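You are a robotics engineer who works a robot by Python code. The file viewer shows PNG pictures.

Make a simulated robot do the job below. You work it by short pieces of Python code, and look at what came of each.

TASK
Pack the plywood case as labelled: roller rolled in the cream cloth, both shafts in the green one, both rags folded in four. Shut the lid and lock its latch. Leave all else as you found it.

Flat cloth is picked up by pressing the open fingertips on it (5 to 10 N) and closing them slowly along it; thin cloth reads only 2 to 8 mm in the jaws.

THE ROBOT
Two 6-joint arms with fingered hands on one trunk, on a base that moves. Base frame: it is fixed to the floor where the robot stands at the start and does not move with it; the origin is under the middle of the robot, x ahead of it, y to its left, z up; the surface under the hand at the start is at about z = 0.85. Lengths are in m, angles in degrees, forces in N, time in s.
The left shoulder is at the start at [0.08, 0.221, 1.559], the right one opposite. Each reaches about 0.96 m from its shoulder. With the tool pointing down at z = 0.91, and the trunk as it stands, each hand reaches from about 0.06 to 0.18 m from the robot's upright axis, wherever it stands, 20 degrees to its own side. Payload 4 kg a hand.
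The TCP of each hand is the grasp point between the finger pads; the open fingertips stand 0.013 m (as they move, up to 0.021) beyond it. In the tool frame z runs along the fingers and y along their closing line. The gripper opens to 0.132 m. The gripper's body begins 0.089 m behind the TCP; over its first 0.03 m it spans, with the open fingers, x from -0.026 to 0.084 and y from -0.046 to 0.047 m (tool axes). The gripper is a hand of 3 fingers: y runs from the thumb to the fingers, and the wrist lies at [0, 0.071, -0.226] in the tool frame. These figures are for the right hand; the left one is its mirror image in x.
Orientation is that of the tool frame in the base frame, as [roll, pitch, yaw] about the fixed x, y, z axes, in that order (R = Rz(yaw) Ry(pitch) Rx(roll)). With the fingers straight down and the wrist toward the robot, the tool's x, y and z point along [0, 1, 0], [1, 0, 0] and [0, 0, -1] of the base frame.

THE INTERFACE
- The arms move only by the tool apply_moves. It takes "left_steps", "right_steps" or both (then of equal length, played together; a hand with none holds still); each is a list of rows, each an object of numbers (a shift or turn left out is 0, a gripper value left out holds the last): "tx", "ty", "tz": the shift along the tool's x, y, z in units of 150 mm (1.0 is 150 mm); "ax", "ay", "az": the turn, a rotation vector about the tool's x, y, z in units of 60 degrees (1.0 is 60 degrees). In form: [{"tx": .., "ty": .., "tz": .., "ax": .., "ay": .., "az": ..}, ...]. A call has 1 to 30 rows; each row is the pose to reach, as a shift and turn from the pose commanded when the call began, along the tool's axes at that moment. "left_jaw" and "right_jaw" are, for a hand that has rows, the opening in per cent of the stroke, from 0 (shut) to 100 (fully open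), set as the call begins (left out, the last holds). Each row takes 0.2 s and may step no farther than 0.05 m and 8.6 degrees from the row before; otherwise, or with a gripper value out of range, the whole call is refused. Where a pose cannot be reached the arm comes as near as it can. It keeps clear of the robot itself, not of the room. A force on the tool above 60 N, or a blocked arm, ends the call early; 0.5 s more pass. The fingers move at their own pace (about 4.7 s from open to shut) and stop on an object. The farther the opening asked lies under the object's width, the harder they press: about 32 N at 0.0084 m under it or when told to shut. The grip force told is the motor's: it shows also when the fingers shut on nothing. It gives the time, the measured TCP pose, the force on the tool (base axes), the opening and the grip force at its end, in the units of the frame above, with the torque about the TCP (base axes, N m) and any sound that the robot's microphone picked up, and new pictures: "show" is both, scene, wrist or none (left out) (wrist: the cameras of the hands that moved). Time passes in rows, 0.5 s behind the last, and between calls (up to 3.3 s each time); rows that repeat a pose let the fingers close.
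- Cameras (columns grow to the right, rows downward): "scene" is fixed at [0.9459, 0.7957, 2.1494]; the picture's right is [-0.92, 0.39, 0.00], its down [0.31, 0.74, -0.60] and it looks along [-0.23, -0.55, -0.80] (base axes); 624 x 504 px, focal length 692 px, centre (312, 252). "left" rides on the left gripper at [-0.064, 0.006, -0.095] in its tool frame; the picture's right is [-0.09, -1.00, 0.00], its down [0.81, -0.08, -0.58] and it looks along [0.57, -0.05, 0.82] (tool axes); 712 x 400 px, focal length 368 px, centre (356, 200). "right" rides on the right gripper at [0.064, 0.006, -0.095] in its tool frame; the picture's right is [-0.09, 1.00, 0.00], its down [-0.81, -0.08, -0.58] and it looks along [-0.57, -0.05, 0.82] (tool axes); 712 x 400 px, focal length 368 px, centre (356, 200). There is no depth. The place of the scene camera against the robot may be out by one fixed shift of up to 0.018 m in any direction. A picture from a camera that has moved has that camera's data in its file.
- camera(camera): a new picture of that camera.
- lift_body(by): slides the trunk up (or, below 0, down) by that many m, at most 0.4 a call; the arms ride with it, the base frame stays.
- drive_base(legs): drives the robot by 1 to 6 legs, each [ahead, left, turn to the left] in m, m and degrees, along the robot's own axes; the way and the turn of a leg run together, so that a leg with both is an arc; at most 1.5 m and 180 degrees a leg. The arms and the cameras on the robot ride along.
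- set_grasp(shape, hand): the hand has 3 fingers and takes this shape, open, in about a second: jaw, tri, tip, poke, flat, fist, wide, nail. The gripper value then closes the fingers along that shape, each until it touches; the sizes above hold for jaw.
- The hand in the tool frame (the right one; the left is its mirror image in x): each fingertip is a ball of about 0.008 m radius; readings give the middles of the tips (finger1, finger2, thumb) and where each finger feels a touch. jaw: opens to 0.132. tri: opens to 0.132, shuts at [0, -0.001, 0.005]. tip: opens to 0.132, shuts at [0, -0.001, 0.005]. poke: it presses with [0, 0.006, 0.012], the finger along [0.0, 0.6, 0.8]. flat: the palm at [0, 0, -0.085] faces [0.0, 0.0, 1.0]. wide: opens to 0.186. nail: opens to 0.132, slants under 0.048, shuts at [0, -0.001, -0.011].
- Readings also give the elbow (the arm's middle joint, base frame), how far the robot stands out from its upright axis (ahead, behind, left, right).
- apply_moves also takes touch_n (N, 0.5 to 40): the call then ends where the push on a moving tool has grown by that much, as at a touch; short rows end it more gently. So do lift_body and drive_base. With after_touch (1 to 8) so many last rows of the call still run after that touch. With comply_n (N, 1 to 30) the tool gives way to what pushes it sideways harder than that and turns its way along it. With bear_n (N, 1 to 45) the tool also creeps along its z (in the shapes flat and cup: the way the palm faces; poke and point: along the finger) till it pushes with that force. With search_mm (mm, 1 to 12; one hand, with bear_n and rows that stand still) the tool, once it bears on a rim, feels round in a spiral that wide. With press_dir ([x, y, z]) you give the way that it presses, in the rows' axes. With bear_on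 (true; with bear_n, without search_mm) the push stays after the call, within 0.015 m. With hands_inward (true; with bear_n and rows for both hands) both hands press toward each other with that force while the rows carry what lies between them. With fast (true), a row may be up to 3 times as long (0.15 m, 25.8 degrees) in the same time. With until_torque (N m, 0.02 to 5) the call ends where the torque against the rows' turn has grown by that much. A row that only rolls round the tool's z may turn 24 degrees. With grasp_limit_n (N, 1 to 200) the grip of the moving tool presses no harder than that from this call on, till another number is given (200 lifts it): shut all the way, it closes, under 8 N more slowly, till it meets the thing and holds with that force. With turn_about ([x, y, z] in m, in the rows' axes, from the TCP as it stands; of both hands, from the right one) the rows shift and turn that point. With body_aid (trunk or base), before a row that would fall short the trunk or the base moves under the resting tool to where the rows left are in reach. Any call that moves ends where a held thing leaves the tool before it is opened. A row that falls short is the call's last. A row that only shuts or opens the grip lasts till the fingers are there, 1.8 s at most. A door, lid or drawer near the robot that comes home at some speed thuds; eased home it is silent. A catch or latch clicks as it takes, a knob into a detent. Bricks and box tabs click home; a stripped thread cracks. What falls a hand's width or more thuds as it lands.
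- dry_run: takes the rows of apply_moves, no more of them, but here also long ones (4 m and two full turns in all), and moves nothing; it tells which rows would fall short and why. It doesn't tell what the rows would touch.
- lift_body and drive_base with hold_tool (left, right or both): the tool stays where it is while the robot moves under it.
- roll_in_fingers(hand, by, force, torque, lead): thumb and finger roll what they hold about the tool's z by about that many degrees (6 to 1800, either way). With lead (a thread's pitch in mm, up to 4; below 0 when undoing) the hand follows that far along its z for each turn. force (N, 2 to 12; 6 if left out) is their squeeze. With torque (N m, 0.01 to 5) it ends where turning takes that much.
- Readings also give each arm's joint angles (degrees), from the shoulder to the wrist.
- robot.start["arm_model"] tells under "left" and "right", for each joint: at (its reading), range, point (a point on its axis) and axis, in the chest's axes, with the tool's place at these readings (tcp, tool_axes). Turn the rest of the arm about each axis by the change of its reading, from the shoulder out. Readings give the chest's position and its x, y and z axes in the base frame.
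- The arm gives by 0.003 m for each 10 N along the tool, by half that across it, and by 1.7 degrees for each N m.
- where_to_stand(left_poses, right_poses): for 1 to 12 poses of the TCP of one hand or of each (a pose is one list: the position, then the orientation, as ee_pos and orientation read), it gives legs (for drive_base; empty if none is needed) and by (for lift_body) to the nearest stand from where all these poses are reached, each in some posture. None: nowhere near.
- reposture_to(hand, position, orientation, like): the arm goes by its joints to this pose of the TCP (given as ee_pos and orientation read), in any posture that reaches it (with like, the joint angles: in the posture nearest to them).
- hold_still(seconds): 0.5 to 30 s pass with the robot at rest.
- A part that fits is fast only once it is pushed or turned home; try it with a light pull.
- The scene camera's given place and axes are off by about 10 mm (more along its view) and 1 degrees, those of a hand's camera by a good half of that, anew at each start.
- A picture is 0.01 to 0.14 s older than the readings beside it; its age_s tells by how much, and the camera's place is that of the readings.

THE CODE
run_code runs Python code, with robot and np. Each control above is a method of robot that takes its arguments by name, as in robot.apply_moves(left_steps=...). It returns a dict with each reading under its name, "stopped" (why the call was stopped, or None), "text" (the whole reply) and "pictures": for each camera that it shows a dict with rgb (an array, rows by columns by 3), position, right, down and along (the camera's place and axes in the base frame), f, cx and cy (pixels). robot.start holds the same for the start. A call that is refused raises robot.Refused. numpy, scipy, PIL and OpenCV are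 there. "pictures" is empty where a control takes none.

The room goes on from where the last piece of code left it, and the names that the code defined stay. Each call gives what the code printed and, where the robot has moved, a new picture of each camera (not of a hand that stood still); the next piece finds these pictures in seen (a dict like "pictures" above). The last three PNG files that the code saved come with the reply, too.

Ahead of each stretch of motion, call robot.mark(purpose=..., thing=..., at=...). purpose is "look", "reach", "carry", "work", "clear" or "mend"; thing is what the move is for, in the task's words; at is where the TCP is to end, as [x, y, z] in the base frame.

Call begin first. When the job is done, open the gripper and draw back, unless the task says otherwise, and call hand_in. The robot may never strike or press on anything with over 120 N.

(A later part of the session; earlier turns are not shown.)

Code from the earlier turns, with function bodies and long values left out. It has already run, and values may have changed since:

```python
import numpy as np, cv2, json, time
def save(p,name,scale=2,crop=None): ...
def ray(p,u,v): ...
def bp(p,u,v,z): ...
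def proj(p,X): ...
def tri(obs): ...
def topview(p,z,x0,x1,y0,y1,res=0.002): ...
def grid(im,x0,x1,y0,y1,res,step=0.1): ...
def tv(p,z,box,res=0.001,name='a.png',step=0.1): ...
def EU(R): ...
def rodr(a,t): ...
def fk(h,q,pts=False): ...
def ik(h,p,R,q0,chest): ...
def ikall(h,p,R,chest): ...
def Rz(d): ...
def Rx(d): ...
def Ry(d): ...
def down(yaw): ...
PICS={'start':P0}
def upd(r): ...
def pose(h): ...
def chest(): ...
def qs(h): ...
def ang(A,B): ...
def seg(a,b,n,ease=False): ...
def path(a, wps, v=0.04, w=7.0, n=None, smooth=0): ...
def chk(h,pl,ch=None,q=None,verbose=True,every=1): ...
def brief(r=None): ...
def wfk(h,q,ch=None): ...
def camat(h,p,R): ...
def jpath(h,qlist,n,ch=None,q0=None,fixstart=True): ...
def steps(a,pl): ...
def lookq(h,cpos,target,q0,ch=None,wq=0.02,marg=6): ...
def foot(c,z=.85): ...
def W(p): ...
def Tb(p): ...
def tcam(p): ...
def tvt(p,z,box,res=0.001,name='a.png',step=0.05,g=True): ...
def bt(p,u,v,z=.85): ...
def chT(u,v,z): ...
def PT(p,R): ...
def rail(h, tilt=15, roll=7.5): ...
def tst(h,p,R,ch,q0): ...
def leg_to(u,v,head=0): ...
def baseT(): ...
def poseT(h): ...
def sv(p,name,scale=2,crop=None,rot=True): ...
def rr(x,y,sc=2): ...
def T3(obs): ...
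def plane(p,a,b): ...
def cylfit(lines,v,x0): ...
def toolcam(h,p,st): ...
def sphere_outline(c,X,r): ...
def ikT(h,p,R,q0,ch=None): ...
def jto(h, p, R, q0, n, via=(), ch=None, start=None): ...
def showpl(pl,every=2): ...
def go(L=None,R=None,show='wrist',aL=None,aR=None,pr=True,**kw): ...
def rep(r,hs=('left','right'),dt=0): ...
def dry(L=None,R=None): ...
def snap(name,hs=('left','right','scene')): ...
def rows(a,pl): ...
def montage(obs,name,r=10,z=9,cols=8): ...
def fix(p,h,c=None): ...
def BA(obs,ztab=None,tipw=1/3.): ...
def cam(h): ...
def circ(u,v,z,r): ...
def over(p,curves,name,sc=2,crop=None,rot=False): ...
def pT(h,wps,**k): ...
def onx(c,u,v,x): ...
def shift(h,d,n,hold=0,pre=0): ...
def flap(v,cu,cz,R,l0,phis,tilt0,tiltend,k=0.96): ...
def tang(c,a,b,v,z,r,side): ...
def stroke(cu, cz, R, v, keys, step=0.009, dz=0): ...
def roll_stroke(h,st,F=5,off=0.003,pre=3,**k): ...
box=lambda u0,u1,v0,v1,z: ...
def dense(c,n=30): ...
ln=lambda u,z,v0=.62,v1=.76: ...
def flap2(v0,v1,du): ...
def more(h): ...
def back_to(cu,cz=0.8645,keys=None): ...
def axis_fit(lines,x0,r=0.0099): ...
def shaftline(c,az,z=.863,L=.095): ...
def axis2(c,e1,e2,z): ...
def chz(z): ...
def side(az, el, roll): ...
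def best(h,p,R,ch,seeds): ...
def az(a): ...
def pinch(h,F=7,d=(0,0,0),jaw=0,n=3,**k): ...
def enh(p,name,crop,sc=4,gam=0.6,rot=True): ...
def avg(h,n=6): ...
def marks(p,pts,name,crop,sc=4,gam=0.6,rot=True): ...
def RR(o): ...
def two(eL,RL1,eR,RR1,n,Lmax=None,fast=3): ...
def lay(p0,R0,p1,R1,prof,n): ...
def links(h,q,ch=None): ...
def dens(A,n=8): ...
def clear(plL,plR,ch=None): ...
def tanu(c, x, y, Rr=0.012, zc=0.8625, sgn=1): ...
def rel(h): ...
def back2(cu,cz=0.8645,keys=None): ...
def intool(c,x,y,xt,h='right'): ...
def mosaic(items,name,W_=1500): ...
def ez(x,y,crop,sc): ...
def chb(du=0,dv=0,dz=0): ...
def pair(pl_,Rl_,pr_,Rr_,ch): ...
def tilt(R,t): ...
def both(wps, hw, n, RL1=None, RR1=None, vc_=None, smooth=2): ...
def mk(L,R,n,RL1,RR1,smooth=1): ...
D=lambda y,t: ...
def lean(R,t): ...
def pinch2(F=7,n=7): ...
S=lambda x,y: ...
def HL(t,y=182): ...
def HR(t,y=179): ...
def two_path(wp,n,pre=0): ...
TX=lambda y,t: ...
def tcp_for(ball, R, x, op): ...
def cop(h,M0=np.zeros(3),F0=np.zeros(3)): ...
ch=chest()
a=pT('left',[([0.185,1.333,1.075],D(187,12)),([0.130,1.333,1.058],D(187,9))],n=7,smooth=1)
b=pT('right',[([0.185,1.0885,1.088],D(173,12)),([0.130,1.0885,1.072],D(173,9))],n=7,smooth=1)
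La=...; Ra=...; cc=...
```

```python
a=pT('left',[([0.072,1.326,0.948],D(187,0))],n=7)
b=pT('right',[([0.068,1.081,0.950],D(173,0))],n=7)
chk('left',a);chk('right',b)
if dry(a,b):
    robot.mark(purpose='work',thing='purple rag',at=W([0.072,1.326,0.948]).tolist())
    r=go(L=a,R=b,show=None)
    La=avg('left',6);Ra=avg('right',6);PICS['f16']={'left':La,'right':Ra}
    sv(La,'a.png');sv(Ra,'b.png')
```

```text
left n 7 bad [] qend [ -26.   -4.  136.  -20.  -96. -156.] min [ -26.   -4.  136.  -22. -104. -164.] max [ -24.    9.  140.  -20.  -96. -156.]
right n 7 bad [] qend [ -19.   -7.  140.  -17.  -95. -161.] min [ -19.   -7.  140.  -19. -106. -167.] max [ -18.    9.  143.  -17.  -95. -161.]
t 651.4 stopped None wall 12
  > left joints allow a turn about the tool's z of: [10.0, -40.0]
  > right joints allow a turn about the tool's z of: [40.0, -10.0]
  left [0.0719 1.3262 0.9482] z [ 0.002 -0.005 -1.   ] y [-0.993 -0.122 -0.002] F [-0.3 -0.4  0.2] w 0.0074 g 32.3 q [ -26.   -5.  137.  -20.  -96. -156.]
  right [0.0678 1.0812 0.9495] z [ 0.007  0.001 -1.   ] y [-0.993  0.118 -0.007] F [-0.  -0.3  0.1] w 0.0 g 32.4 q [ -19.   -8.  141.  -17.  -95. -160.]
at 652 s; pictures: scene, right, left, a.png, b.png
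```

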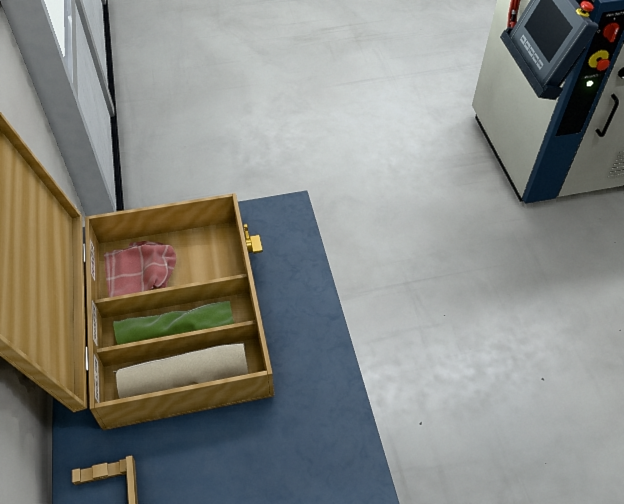

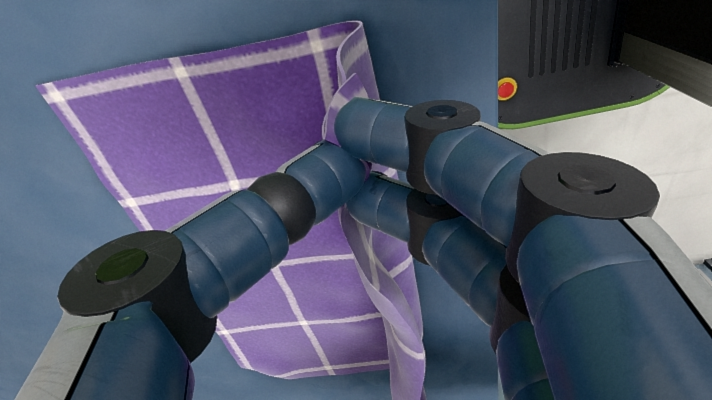

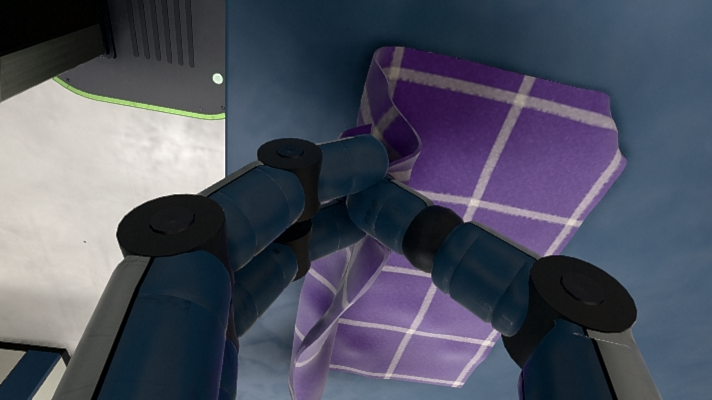

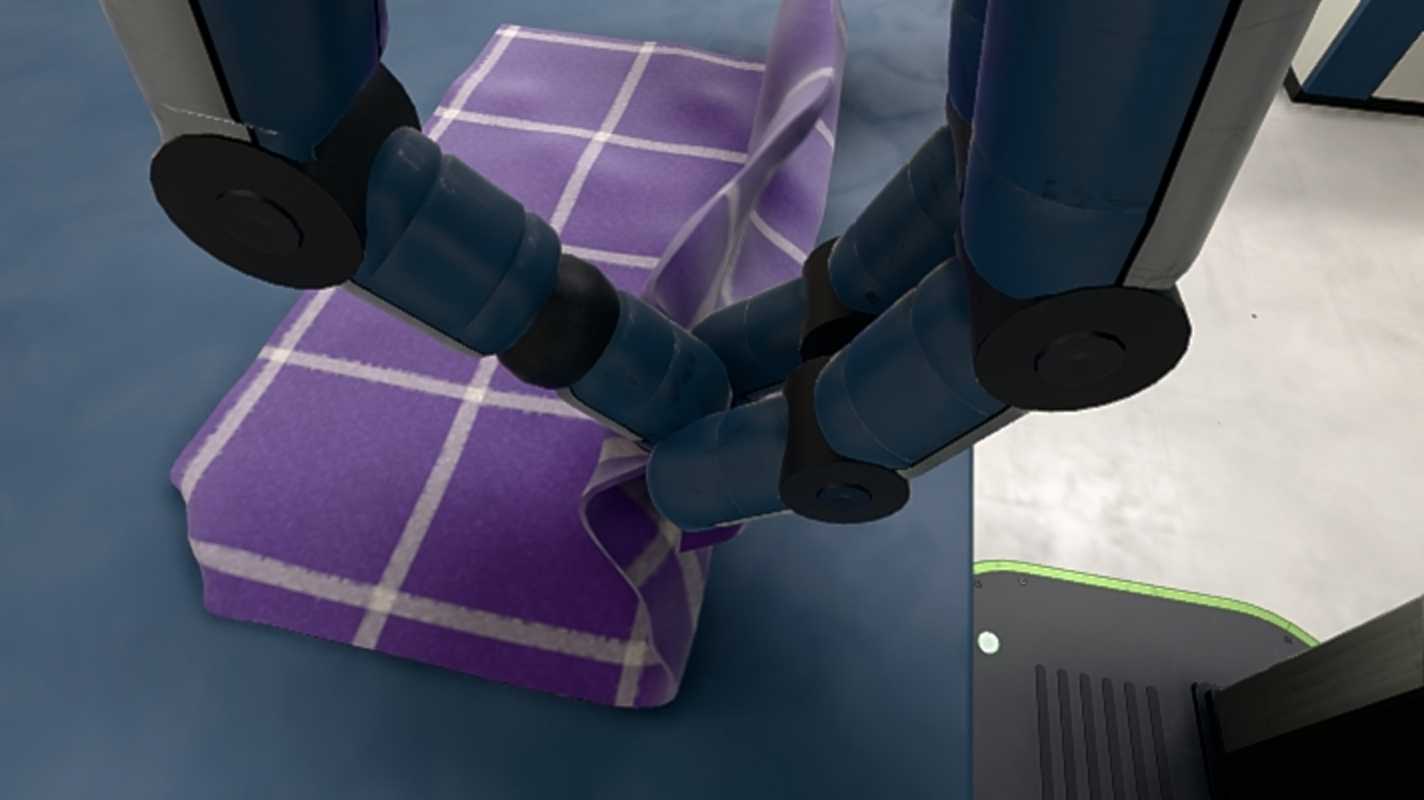

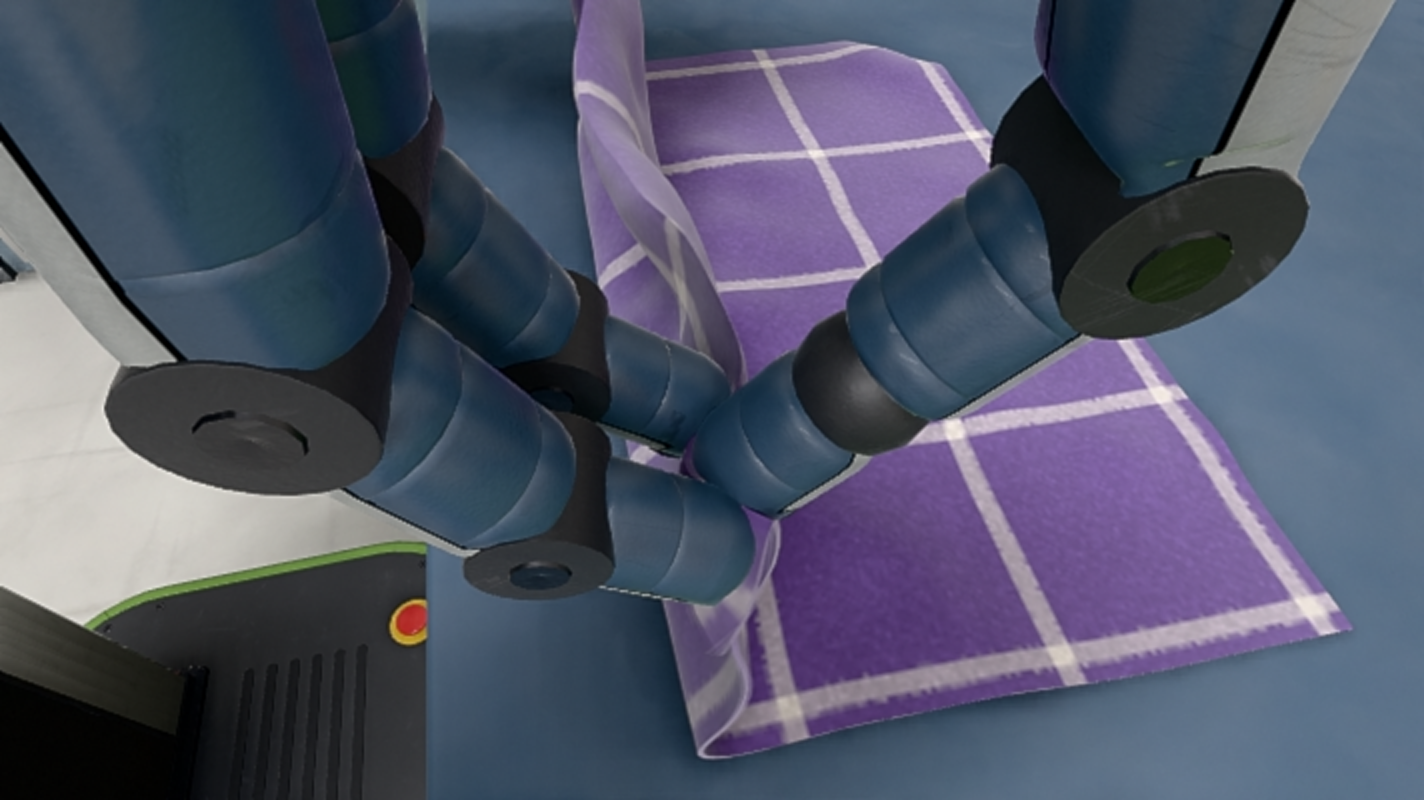

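```python
for n,(x,y) in dict(mid=(626,703),bend=(672,700),s2=(365,645),dog1=(208,612),dog2=(170,473),far=(501,25),b1=(260,355)).items(): print('L',n,np.round(bt(La,*rr(x,y),0.853),3))
for n,(x,y) in dict(mid=(797,738),bend=(703,757),s2=(1075,683),c=(1351,628),b1=(1187,393)).items(): print('R',n,np.round(bt(Ra,*rr(x,y),0.853),3))
```

```text
L mid [0.085 1.351 0.853]
L bend [0.074 1.348 0.853]
L s2 [0.154 1.352 0.853]
L dog1 [0.198 1.352 0.853]
L dog2 [0.234 1.318 0.853]
L far [0.233 1.058 0.853]
L b1 [0.233 1.272 0.853]
R mid [0.084 1.059 0.853]
R bend [0.063 1.06  0.853]
R s2 [0.153 1.056 0.853]
R c [0.229 1.054 0.853]
R b1 [0.231 1.128 0.853]
at 652 s; pictures: none, as the robot has not moved
```

```python
a=pT('left',[([0.105,1.326,0.957],D(187,0)),([0.147,1.327,0.943],D(187,-2)),([0.183,1.327,0.908],D(186,-4)),([0.198,1.327,0.877],D(186,-5))],n=10,smooth=1)
b=pT('right',[([0.103,1.081,0.955],D(173,0)),([0.144,1.081,0.941],D(173,-2)),([0.179,1.081,0.907],D(174,-4)),([0.194,1.081,0.877],D(174,-5))],n=10,smooth=1)
chk('left',a);chk('right',b)
if dry(a,b):
    robot.mark(purpose='work',thing='purple rag',at=W([0.198,1.327,0.877]).tolist())
    r=go(L=a,R=b,show=None)
    La=avg('left',6);Ra=avg('right',6);PICS['f17']={'left':La,'right':Ra}
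    sv(La,'a.png');sv(Ra,'b.png')
```

```text
left n 10 bad [] qend [ -17.   10.  107.  -13.  -84. -160.] min [ -25.   -2.  107.  -19.  -97. -161.] max [ -17.   10.  134.  -13.  -84. -157.]
right n 10 bad [] qend [ -12.    8.  110.  -11.  -84. -164.] min [ -18.   -5.  110.  -16.  -95. -164.] max [ -12.    8.  138.  -11.  -84. -162.]
t 657.8 stopped None wall 20
  > left joints allow a turn about the tool's z of: [10.0, -60.0]
  > right joints allow a turn about the tool's z of: [70.0, 0.0]
  left [0.198  1.3265 0.8762] z [-0.092  0.006 -0.996] y [-0.991 -0.102  0.091] F [-0.2 -0.3  0.4] w 0.0074 g 31.9 q [ -18.   10.  108.  -14.  -85. -160.]
  right [0.1949 1.0802 0.8762] z [-0.091 -0.001 -0.996] y [-0.99   0.108  0.091] F [ 0.2 -0.7  0.2] w 0.0 g 32.2 q [ -12.    7.  111.  -11.  -85. -164.]
at 658 s; pictures: scene, right, left, a.png, b.png
```

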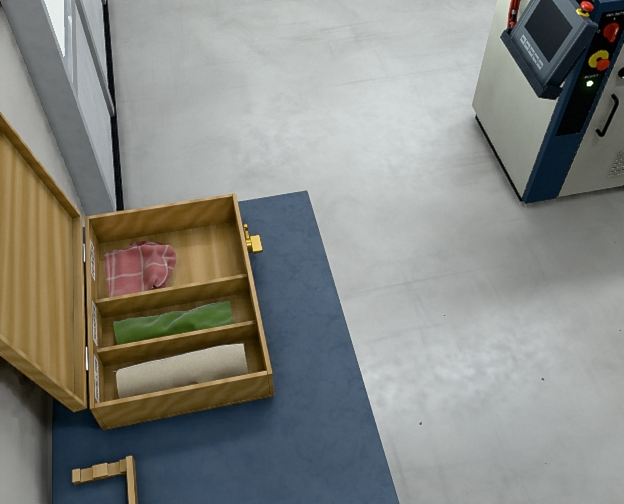

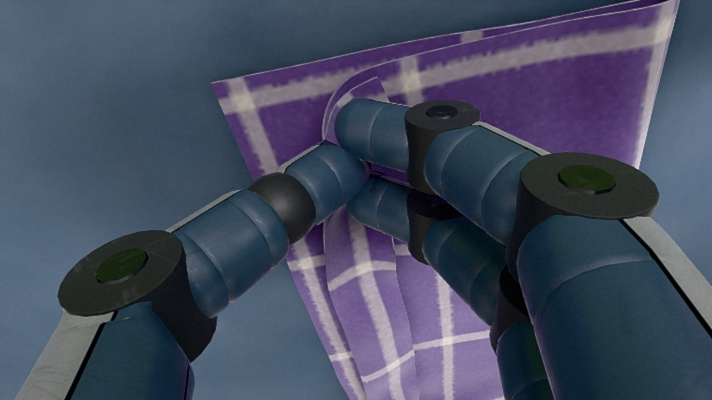

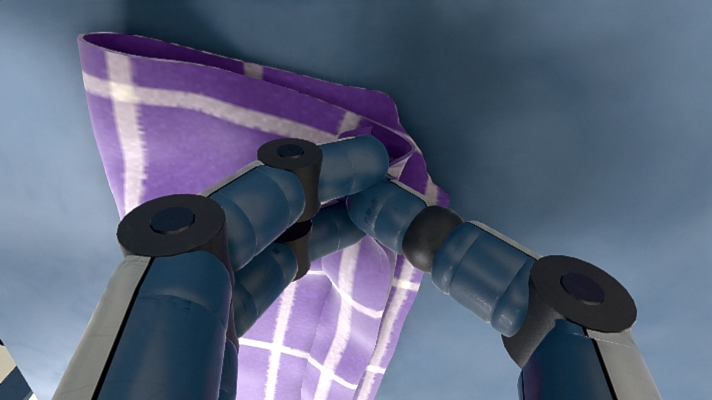

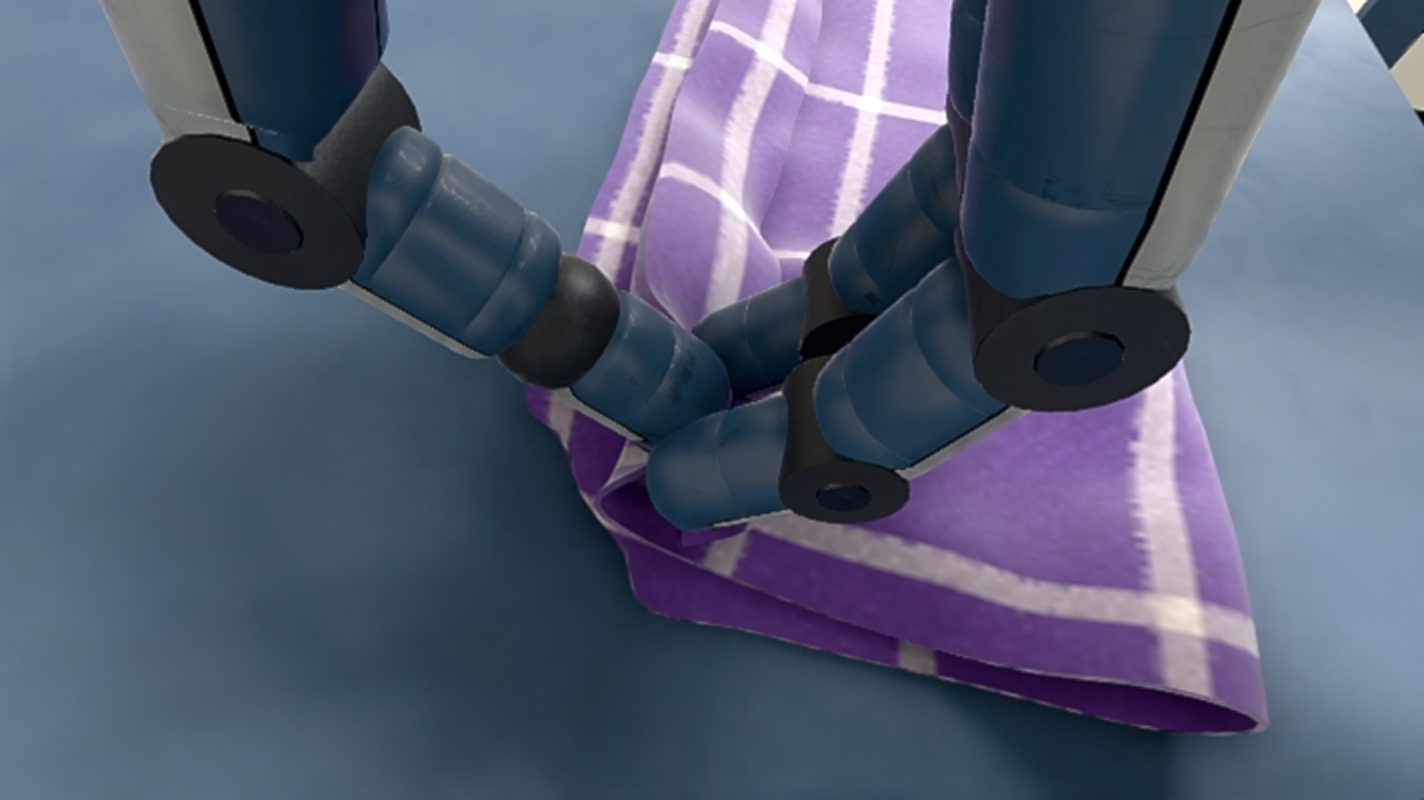

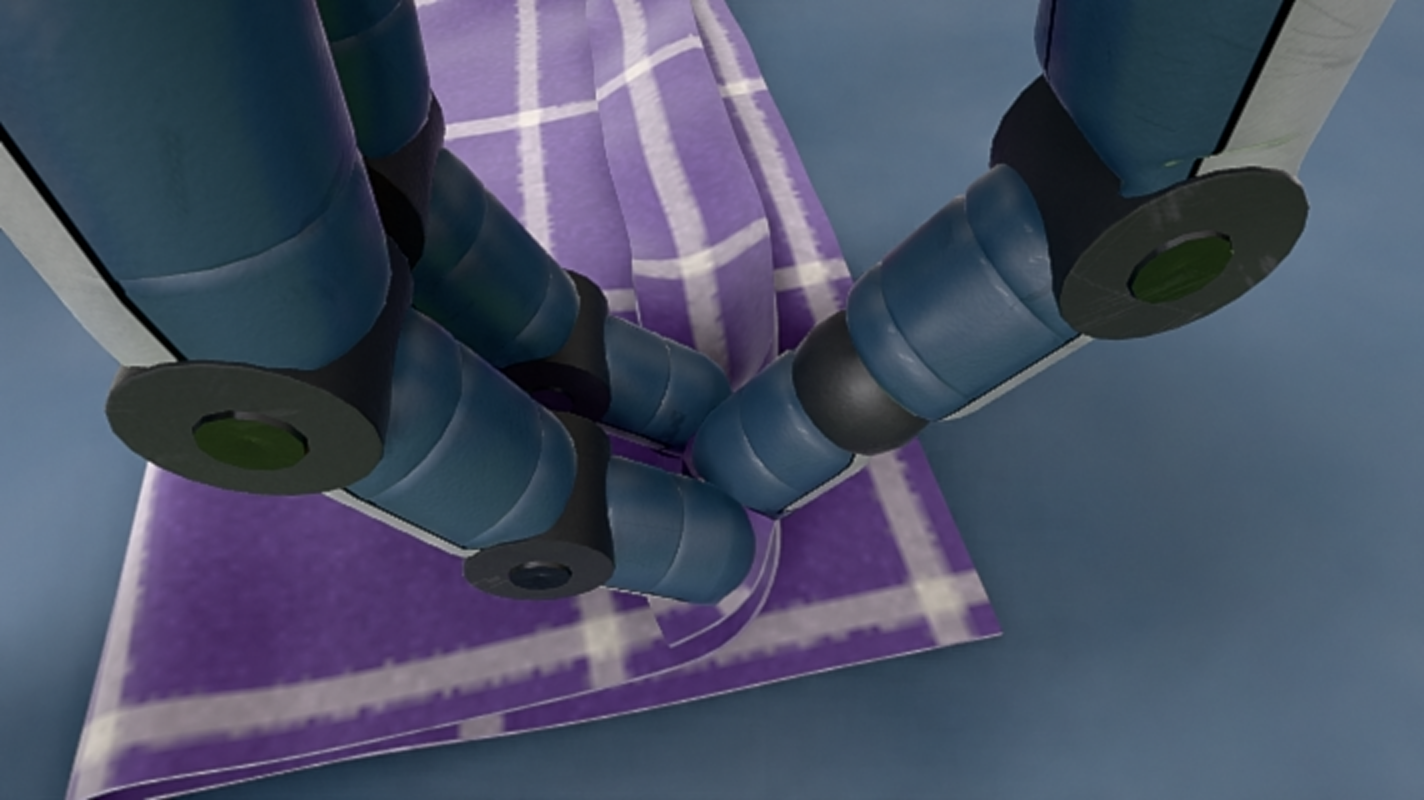

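```python
print('L bottom s2',np.round(bt(La,*rr(917,672),0.853),3),'top s2',[np.round(bt(La,*rr(718,574),z),3) for z in (0.858,0.865)],'mid',[np.round(bt(La,*rr(1187,694),z),3) for z in (0.862,0.868)],'apex',np.round(bt(La,*rr(1268,722),0.859),3))
print('R bottom s2',np.round(bt(Ra,*rr(482,738),0.853),3),'top s2',[np.round(bt(Ra,*rr(610,686),z),3) for z in (0.856,0.862)],'mid',[np.round(bt(Ra,*rr(90,792),z),3) for z in (0.862,0.868)],'corner',np.round(bt(Ra,*rr(1002,633),0.853),3))
print('top s2 x mid',T3([(La,*rr(870,103)),(Ra,*rr(530,118))]))
print('hem stripe',T3([(La,*rr(768,55)),(Ra,*rr(640,70))]))
print('hem edge',T3([(La,*rr(808,84)),(Ra,*rr(597,98))]))
print('bottom edge',T3([(La,*rr(652,60)),(Ra,*rr(765,84))]))
```

```text
L bottom s2 [0.153 1.352 0.853] top s2 [array([0.187, 1.346, 0.858]), array([0.187, 1.348, 0.865])] mid [array([0.116, 1.35 , 0.862]), array([0.12 , 1.352, 0.868])] apex [0.102 1.35  0.859]
R bottom s2 [0.154 1.056 0.853] top s2 [array([0.173, 1.058, 0.856]), array([0.174, 1.056, 0.862])] mid [array([0.106, 1.059, 0.862]), array([0.111, 1.057, 0.868])] corner [0.23  1.053 0.853]
top s2 x mid (array([0.1711, 1.2018, 0.8526]), [array([-0.4, -0. ]), array([-0.5,  0. ])])
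hem stripe (array([0.2009, 1.2009, 0.8602]), [array([-0.5, -0.2]), array([-0.6,  0.2])])
hem edge (array([0.1889, 1.2016, 0.8546]), [array([-0.4, -0.1]), array([-0.4,  0.1])])
bottom edge (array([0.2327, 1.1991, 0.8511]), [array([-1.2, -0.7]), array([-1.4,  0.8])])
at 658 s; pictures: none, as the robot has not moved
```

```python
a=pT('left',[([0.170,1.327,0.905],D(186,-5)),([0.138,1.327,0.916],D(186,-5)),([0.155,1.327,0.897],D(186,-5)),([0.163,1.327,0.877],D(186,-5))],n=8,smooth=1)
b=pT('right',[([0.172,1.081,0.905],D(174,-5)),([0.143,1.081,0.918],D(174,-5)),([0.161,1.081,0.898],D(174,-5)),([0.169,1.081,0.877],D(174,-5))],n=8,smooth=1)
robot.mark(purpose='work',thing='purple rag',at=W([0.163,1.327,0.877]).tolist())
r=go(L=a,R=b,show=None)
La=avg('left',6);Ra=avg('right',6);PICS['f18']={'left':La,'right':Ra}
sv(La,'a.png');sv(Ra,'b.png')
```

```text
t 660.8 stopped None wall 21
  > left joints allow a turn about the tool's z of: [10.0, -60.0]
  > right joints allow a turn about the tool's z of: [60.0, 0.0]
  left [0.1627 1.3275 0.8771] z [-0.089 -0.002 -0.996] y [-0.991 -0.101  0.089] F [-0.1 -0.8  0.6] w 0.0071 g 31.8 q [ -19.    5.  114.  -14.  -86. -159.]
  right [0.1688 1.0813 0.8778] z [-0.088 -0.001 -0.996] y [-0.99   0.107  0.087] F [ 0.1 -0.3  3. ] w 0.0 g 31.9 q [ -13.    4.  116.  -12.  -86. -163.]
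at 661 s; pictures: scene, right, left, a.png, b.png
```

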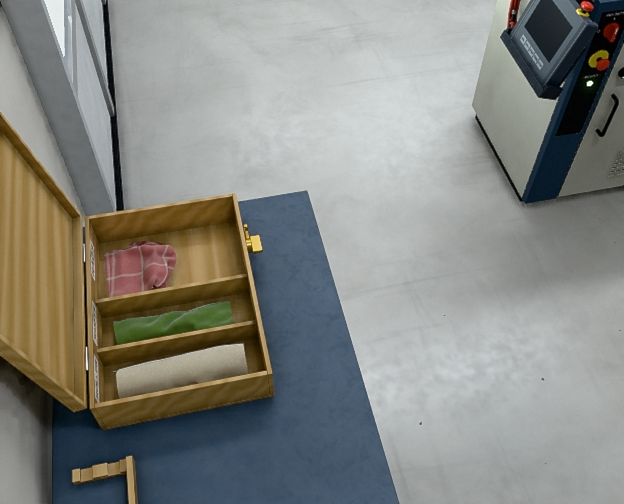

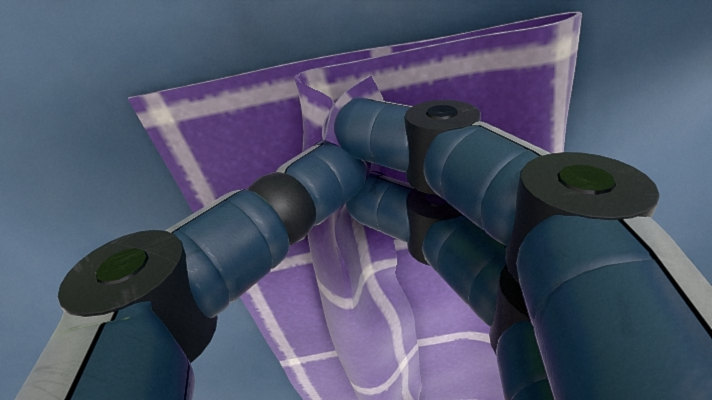

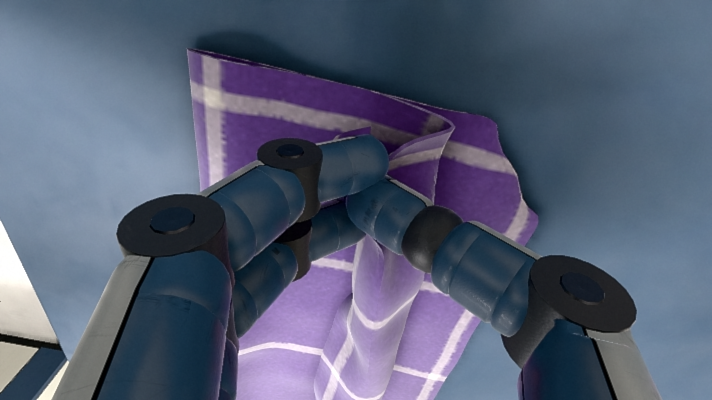

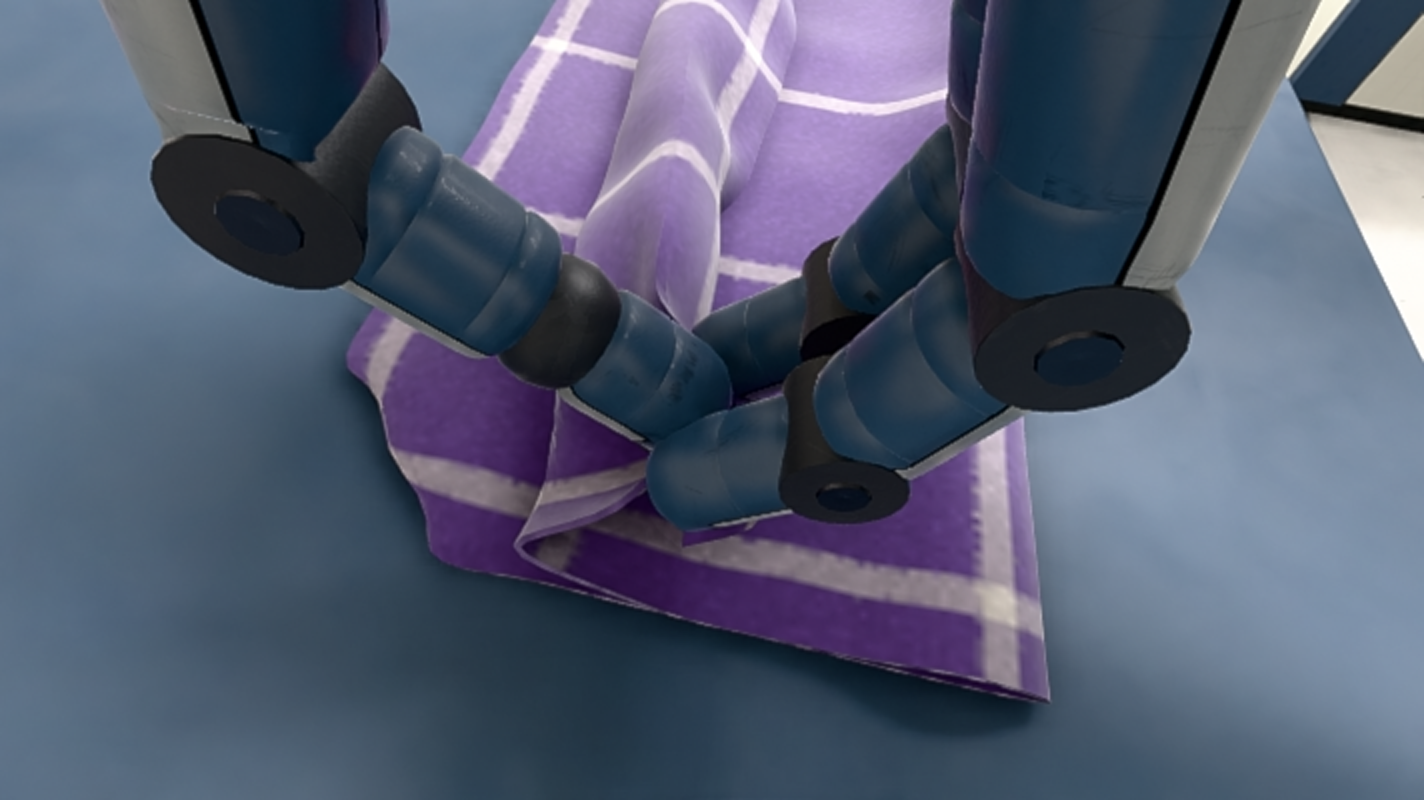

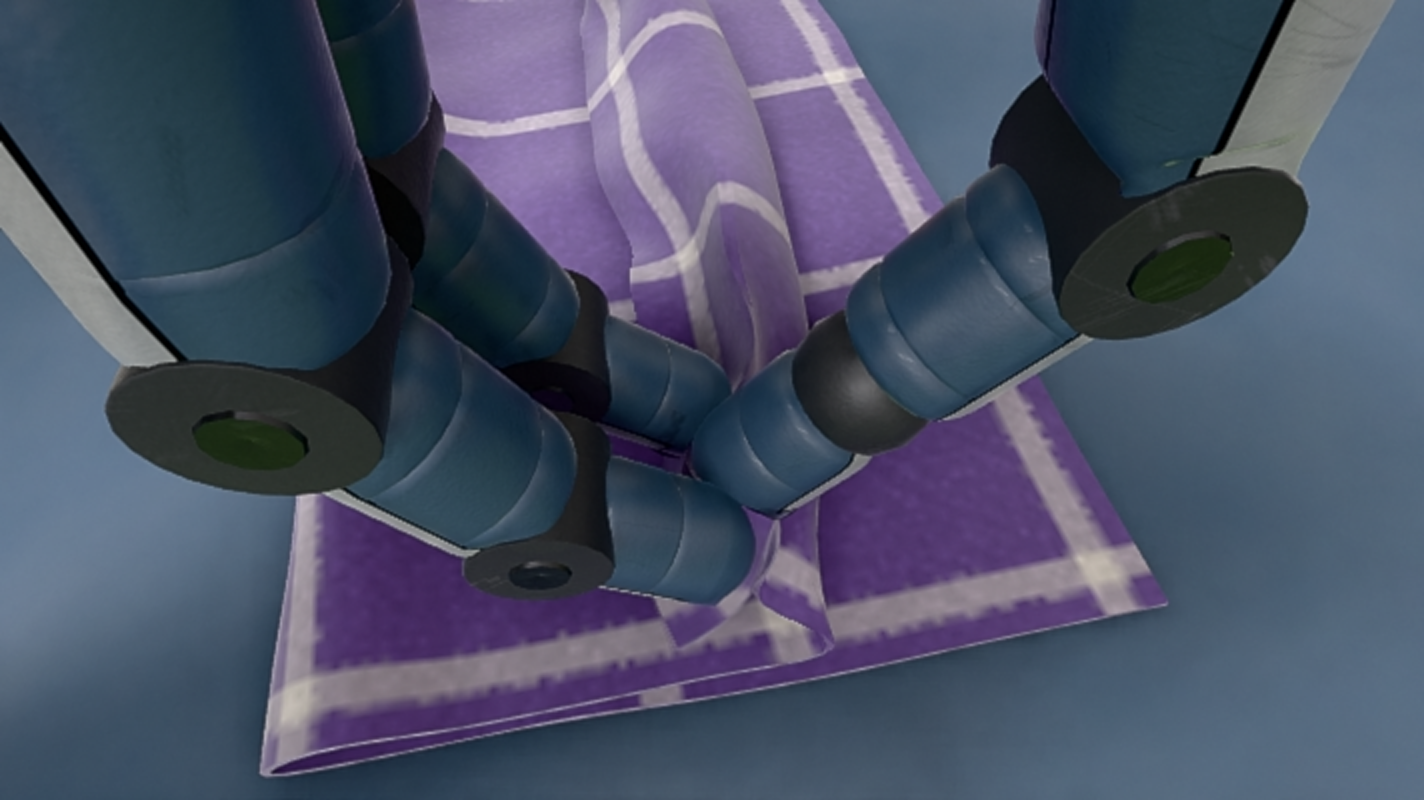

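```python
a=pT('left',[([0.125,1.327,0.925],D(186,-2)),([0.066,1.327,0.952],D(186,0))],n=6)
b=pT('right',[([0.128,1.081,0.928],D(174,-2)),([0.064,1.081,0.960],D(174,0))],n=6)
a+=[a[-1]]+path(a[-1],[PT([0.085,1.327,0.955],D(186,0)),PT([0.166,1.327,0.878],D(186,-5))],n=8)
b+=[b[-1]]+path(b[-1],[PT([0.085,1.081,0.963],D(174,0)),PT([0.174,1.081,0.878],D(174,-5))],n=8)
chk('left',a);chk('right',b)
robot.mark(purpose='mend',thing='purple rag',at=W([0.166,1.327,0.878]).tolist())
r=go(L=a,R=b,show=None)
La=avg('left',6);Ra=avg('right',6);PICS['f19']={'left':La,'right':Ra}
sv(La,'a.png');sv(Ra,'b.png')
```

```text
left n 15 bad [] qend [ -19.    6.  113.  -14.  -86. -159.] min [ -26.   -5.  113.  -20.  -97. -159.] max [ -19.    6.  138.  -14.  -86. -157.]
right n 15 bad [] qend [ -12.    5.  114.  -11.  -85. -164.] min [ -19.   -7.  114.  -16.  -98. -164.] max [ -12.    5.  141.  -11.  -85. -162.]
t 664.8 stopped None wall 28
  > left joints allow a turn about the tool's z of: [10.0, -60.0]
  > right joints allow a turn about the tool's z of: [60.0, 0.0]
  left [0.1665 1.3261 0.8781] z [-0.091  0.003 -0.996] y [-0.99  -0.103  0.091] F [ 0.2 -0.2  0. ] w 0.0071 g 31.5 q [ -19.    5.  114.  -14.  -87. -159.]
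  right [0.1738 1.0804 0.8769] z [-0.089  0.002 -0.996] y [-0.991  0.105  0.089] F [ 0.4 -0.5  0.1] w 0.0 g 32.0 q [ -12.    4.  115.  -11.  -86. -164.]
at 665 s; pictures: scene, right, left, a.png, b.png
```

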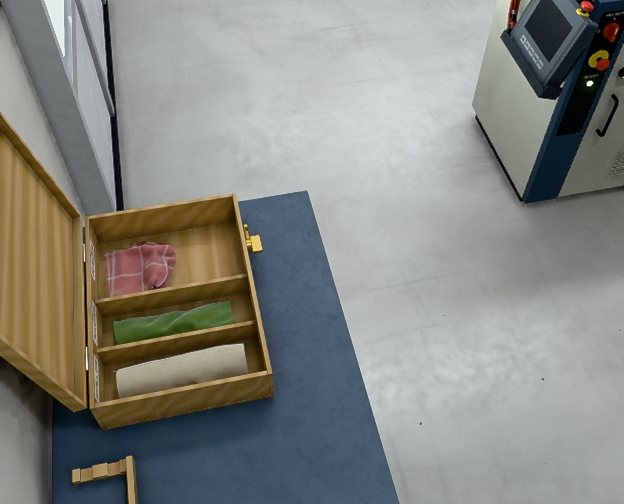

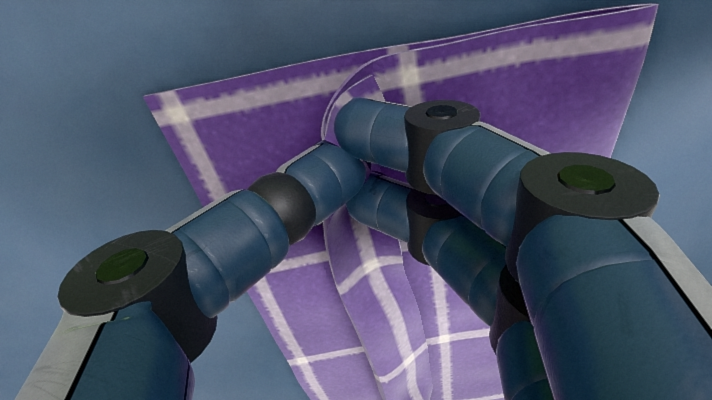

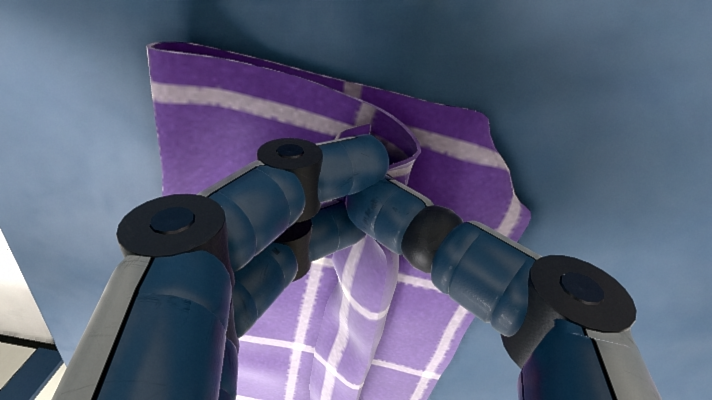

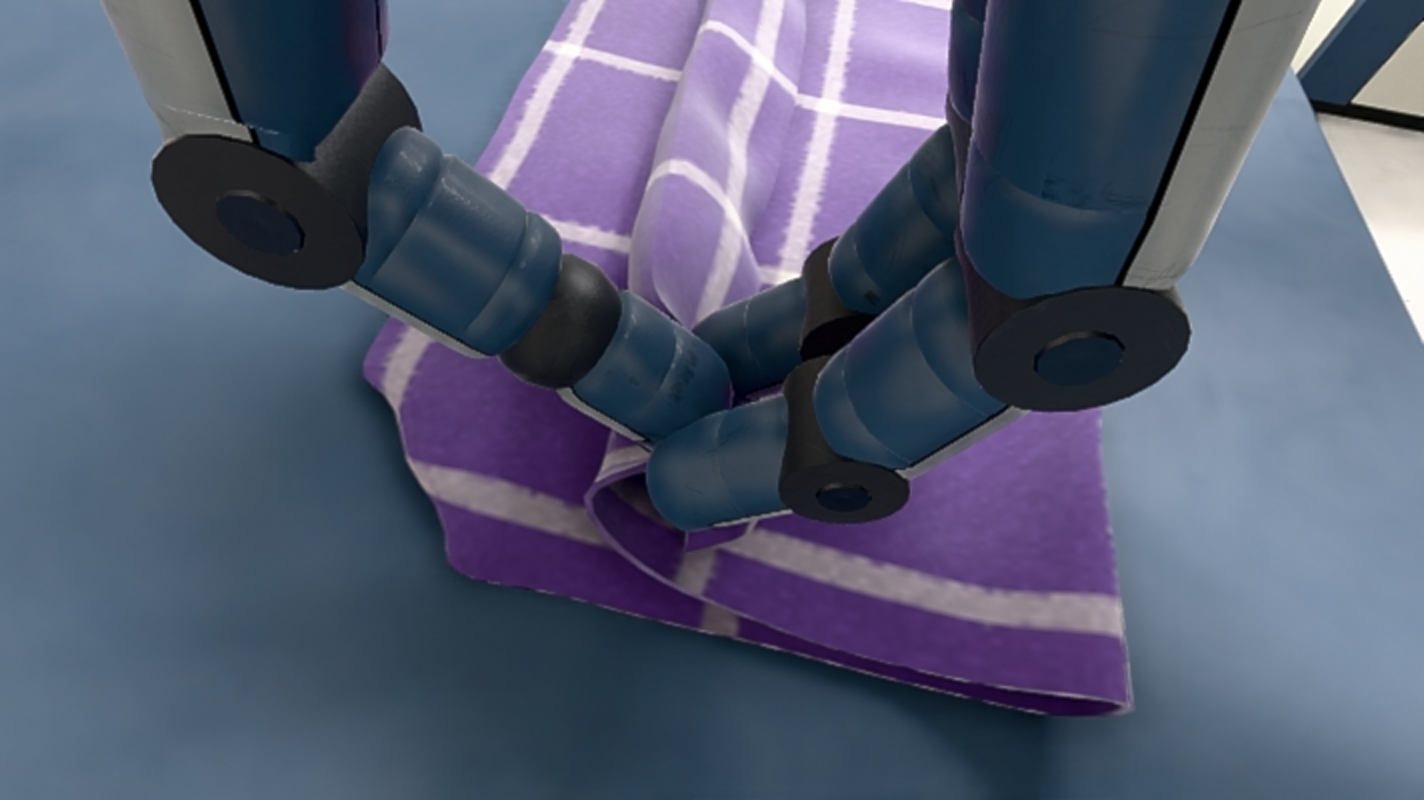

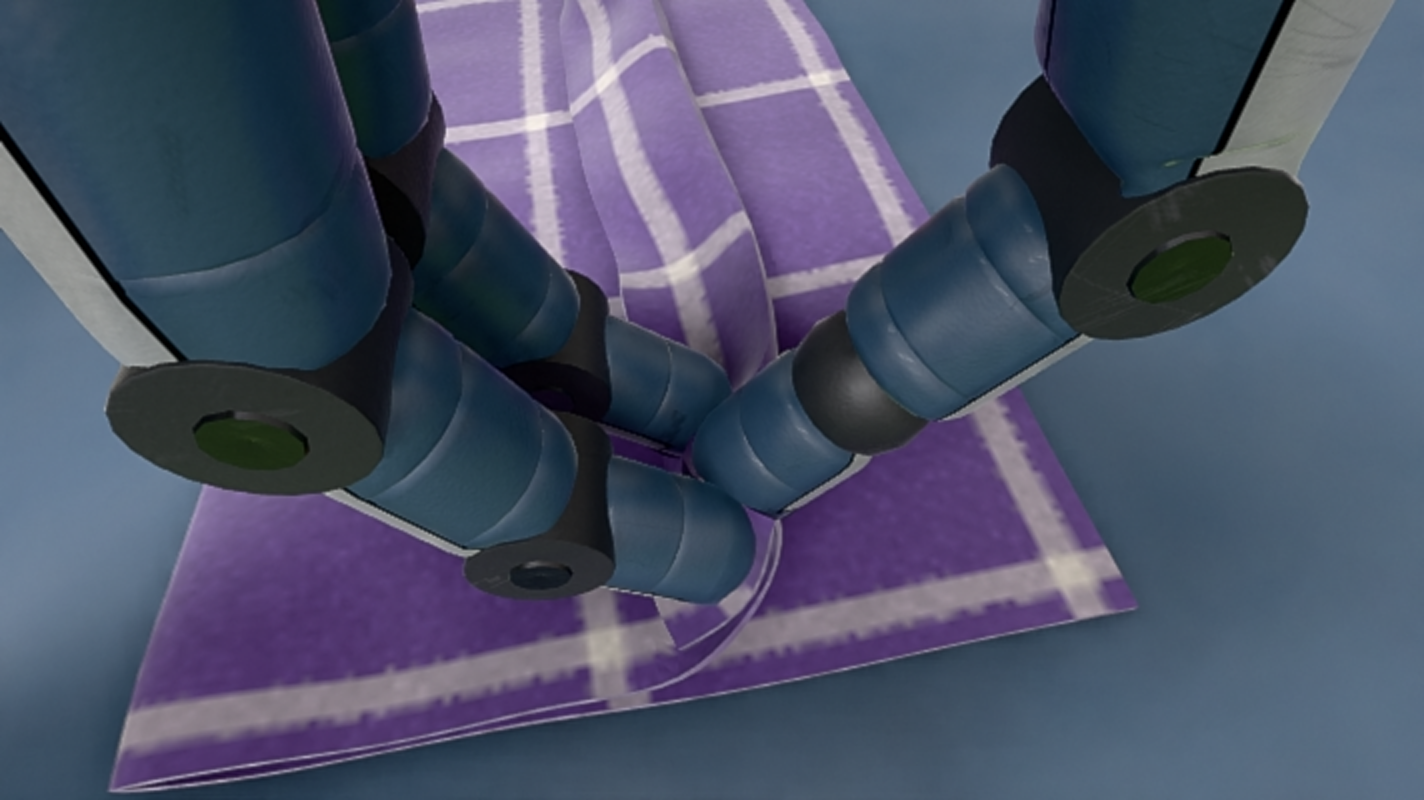

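```python
def sweep(h,v,y,u0):
    p,R=poseT(h);R1=D(y,0)
    return [PT(p,R)]*2+pT(h,[([u0+0.02,v,0.873],R1),([u0+0.075,v,0.873],R1),([u0+0.09,v,0.885],R1),([u0+0.085,v,0.935],R1)],n=11,smooth=1)
a=sweep('left',1.324,185,0.166);b=sweep('right',1.081,175,0.174)
chk('left',a);chk('right',b)
robot.mark(purpose='clear',thing='purple rag',at=W([0.251,1.324,0.935]).tolist())
r=go(L=a,R=b,left_jaw=25,right_jaw=25,show=None)
La=avg('left',6);Ra=avg('right',6);PICS['f20']={'left':La,'right':Ra}
sv(La,'a.png');sv(Ra,'b.png')
```

```text
left n 13 bad [] qend [ -16.   18.  106.  -13.  -86. -163.] min [ -19.    5.  101.  -15.  -86. -163.] max [ -16.   18.  112.  -13.  -77. -159.]
right n 13 bad [] qend [ -10.   17.  107.  -10.  -85. -167.] min [ -12.    4.  102.  -12.  -85. -167.] max [ -10.   17.  114.  -10.  -77. -164.]
t 669.1 stopped None wall 25
  > left joints allow a turn about the tool's z of: [10.0, -70.0]
  > right joints allow a turn about the tool's z of: [70.0, 0.0]
  left [0.2503 1.3243 0.9355] z [ 0.006 -0.005 -1.   ] y [-0.996 -0.092 -0.005] F [-0.5  0.3 -0.5] w 0.0335 g 0.0 q [ -17.   17.  107.  -13.  -86. -162.]
  right [0.2586 1.0813 0.9355] z [ 0.003 -0.    -1.   ] y [-0.997  0.082 -0.003] F [-0.4 -1.1 -0.7] w 0.0332 g 0.0 q [ -11.   16.  108.  -10.  -86. -167.]
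at 669 s; pictures: scene, right, left, a.png, b.png
```

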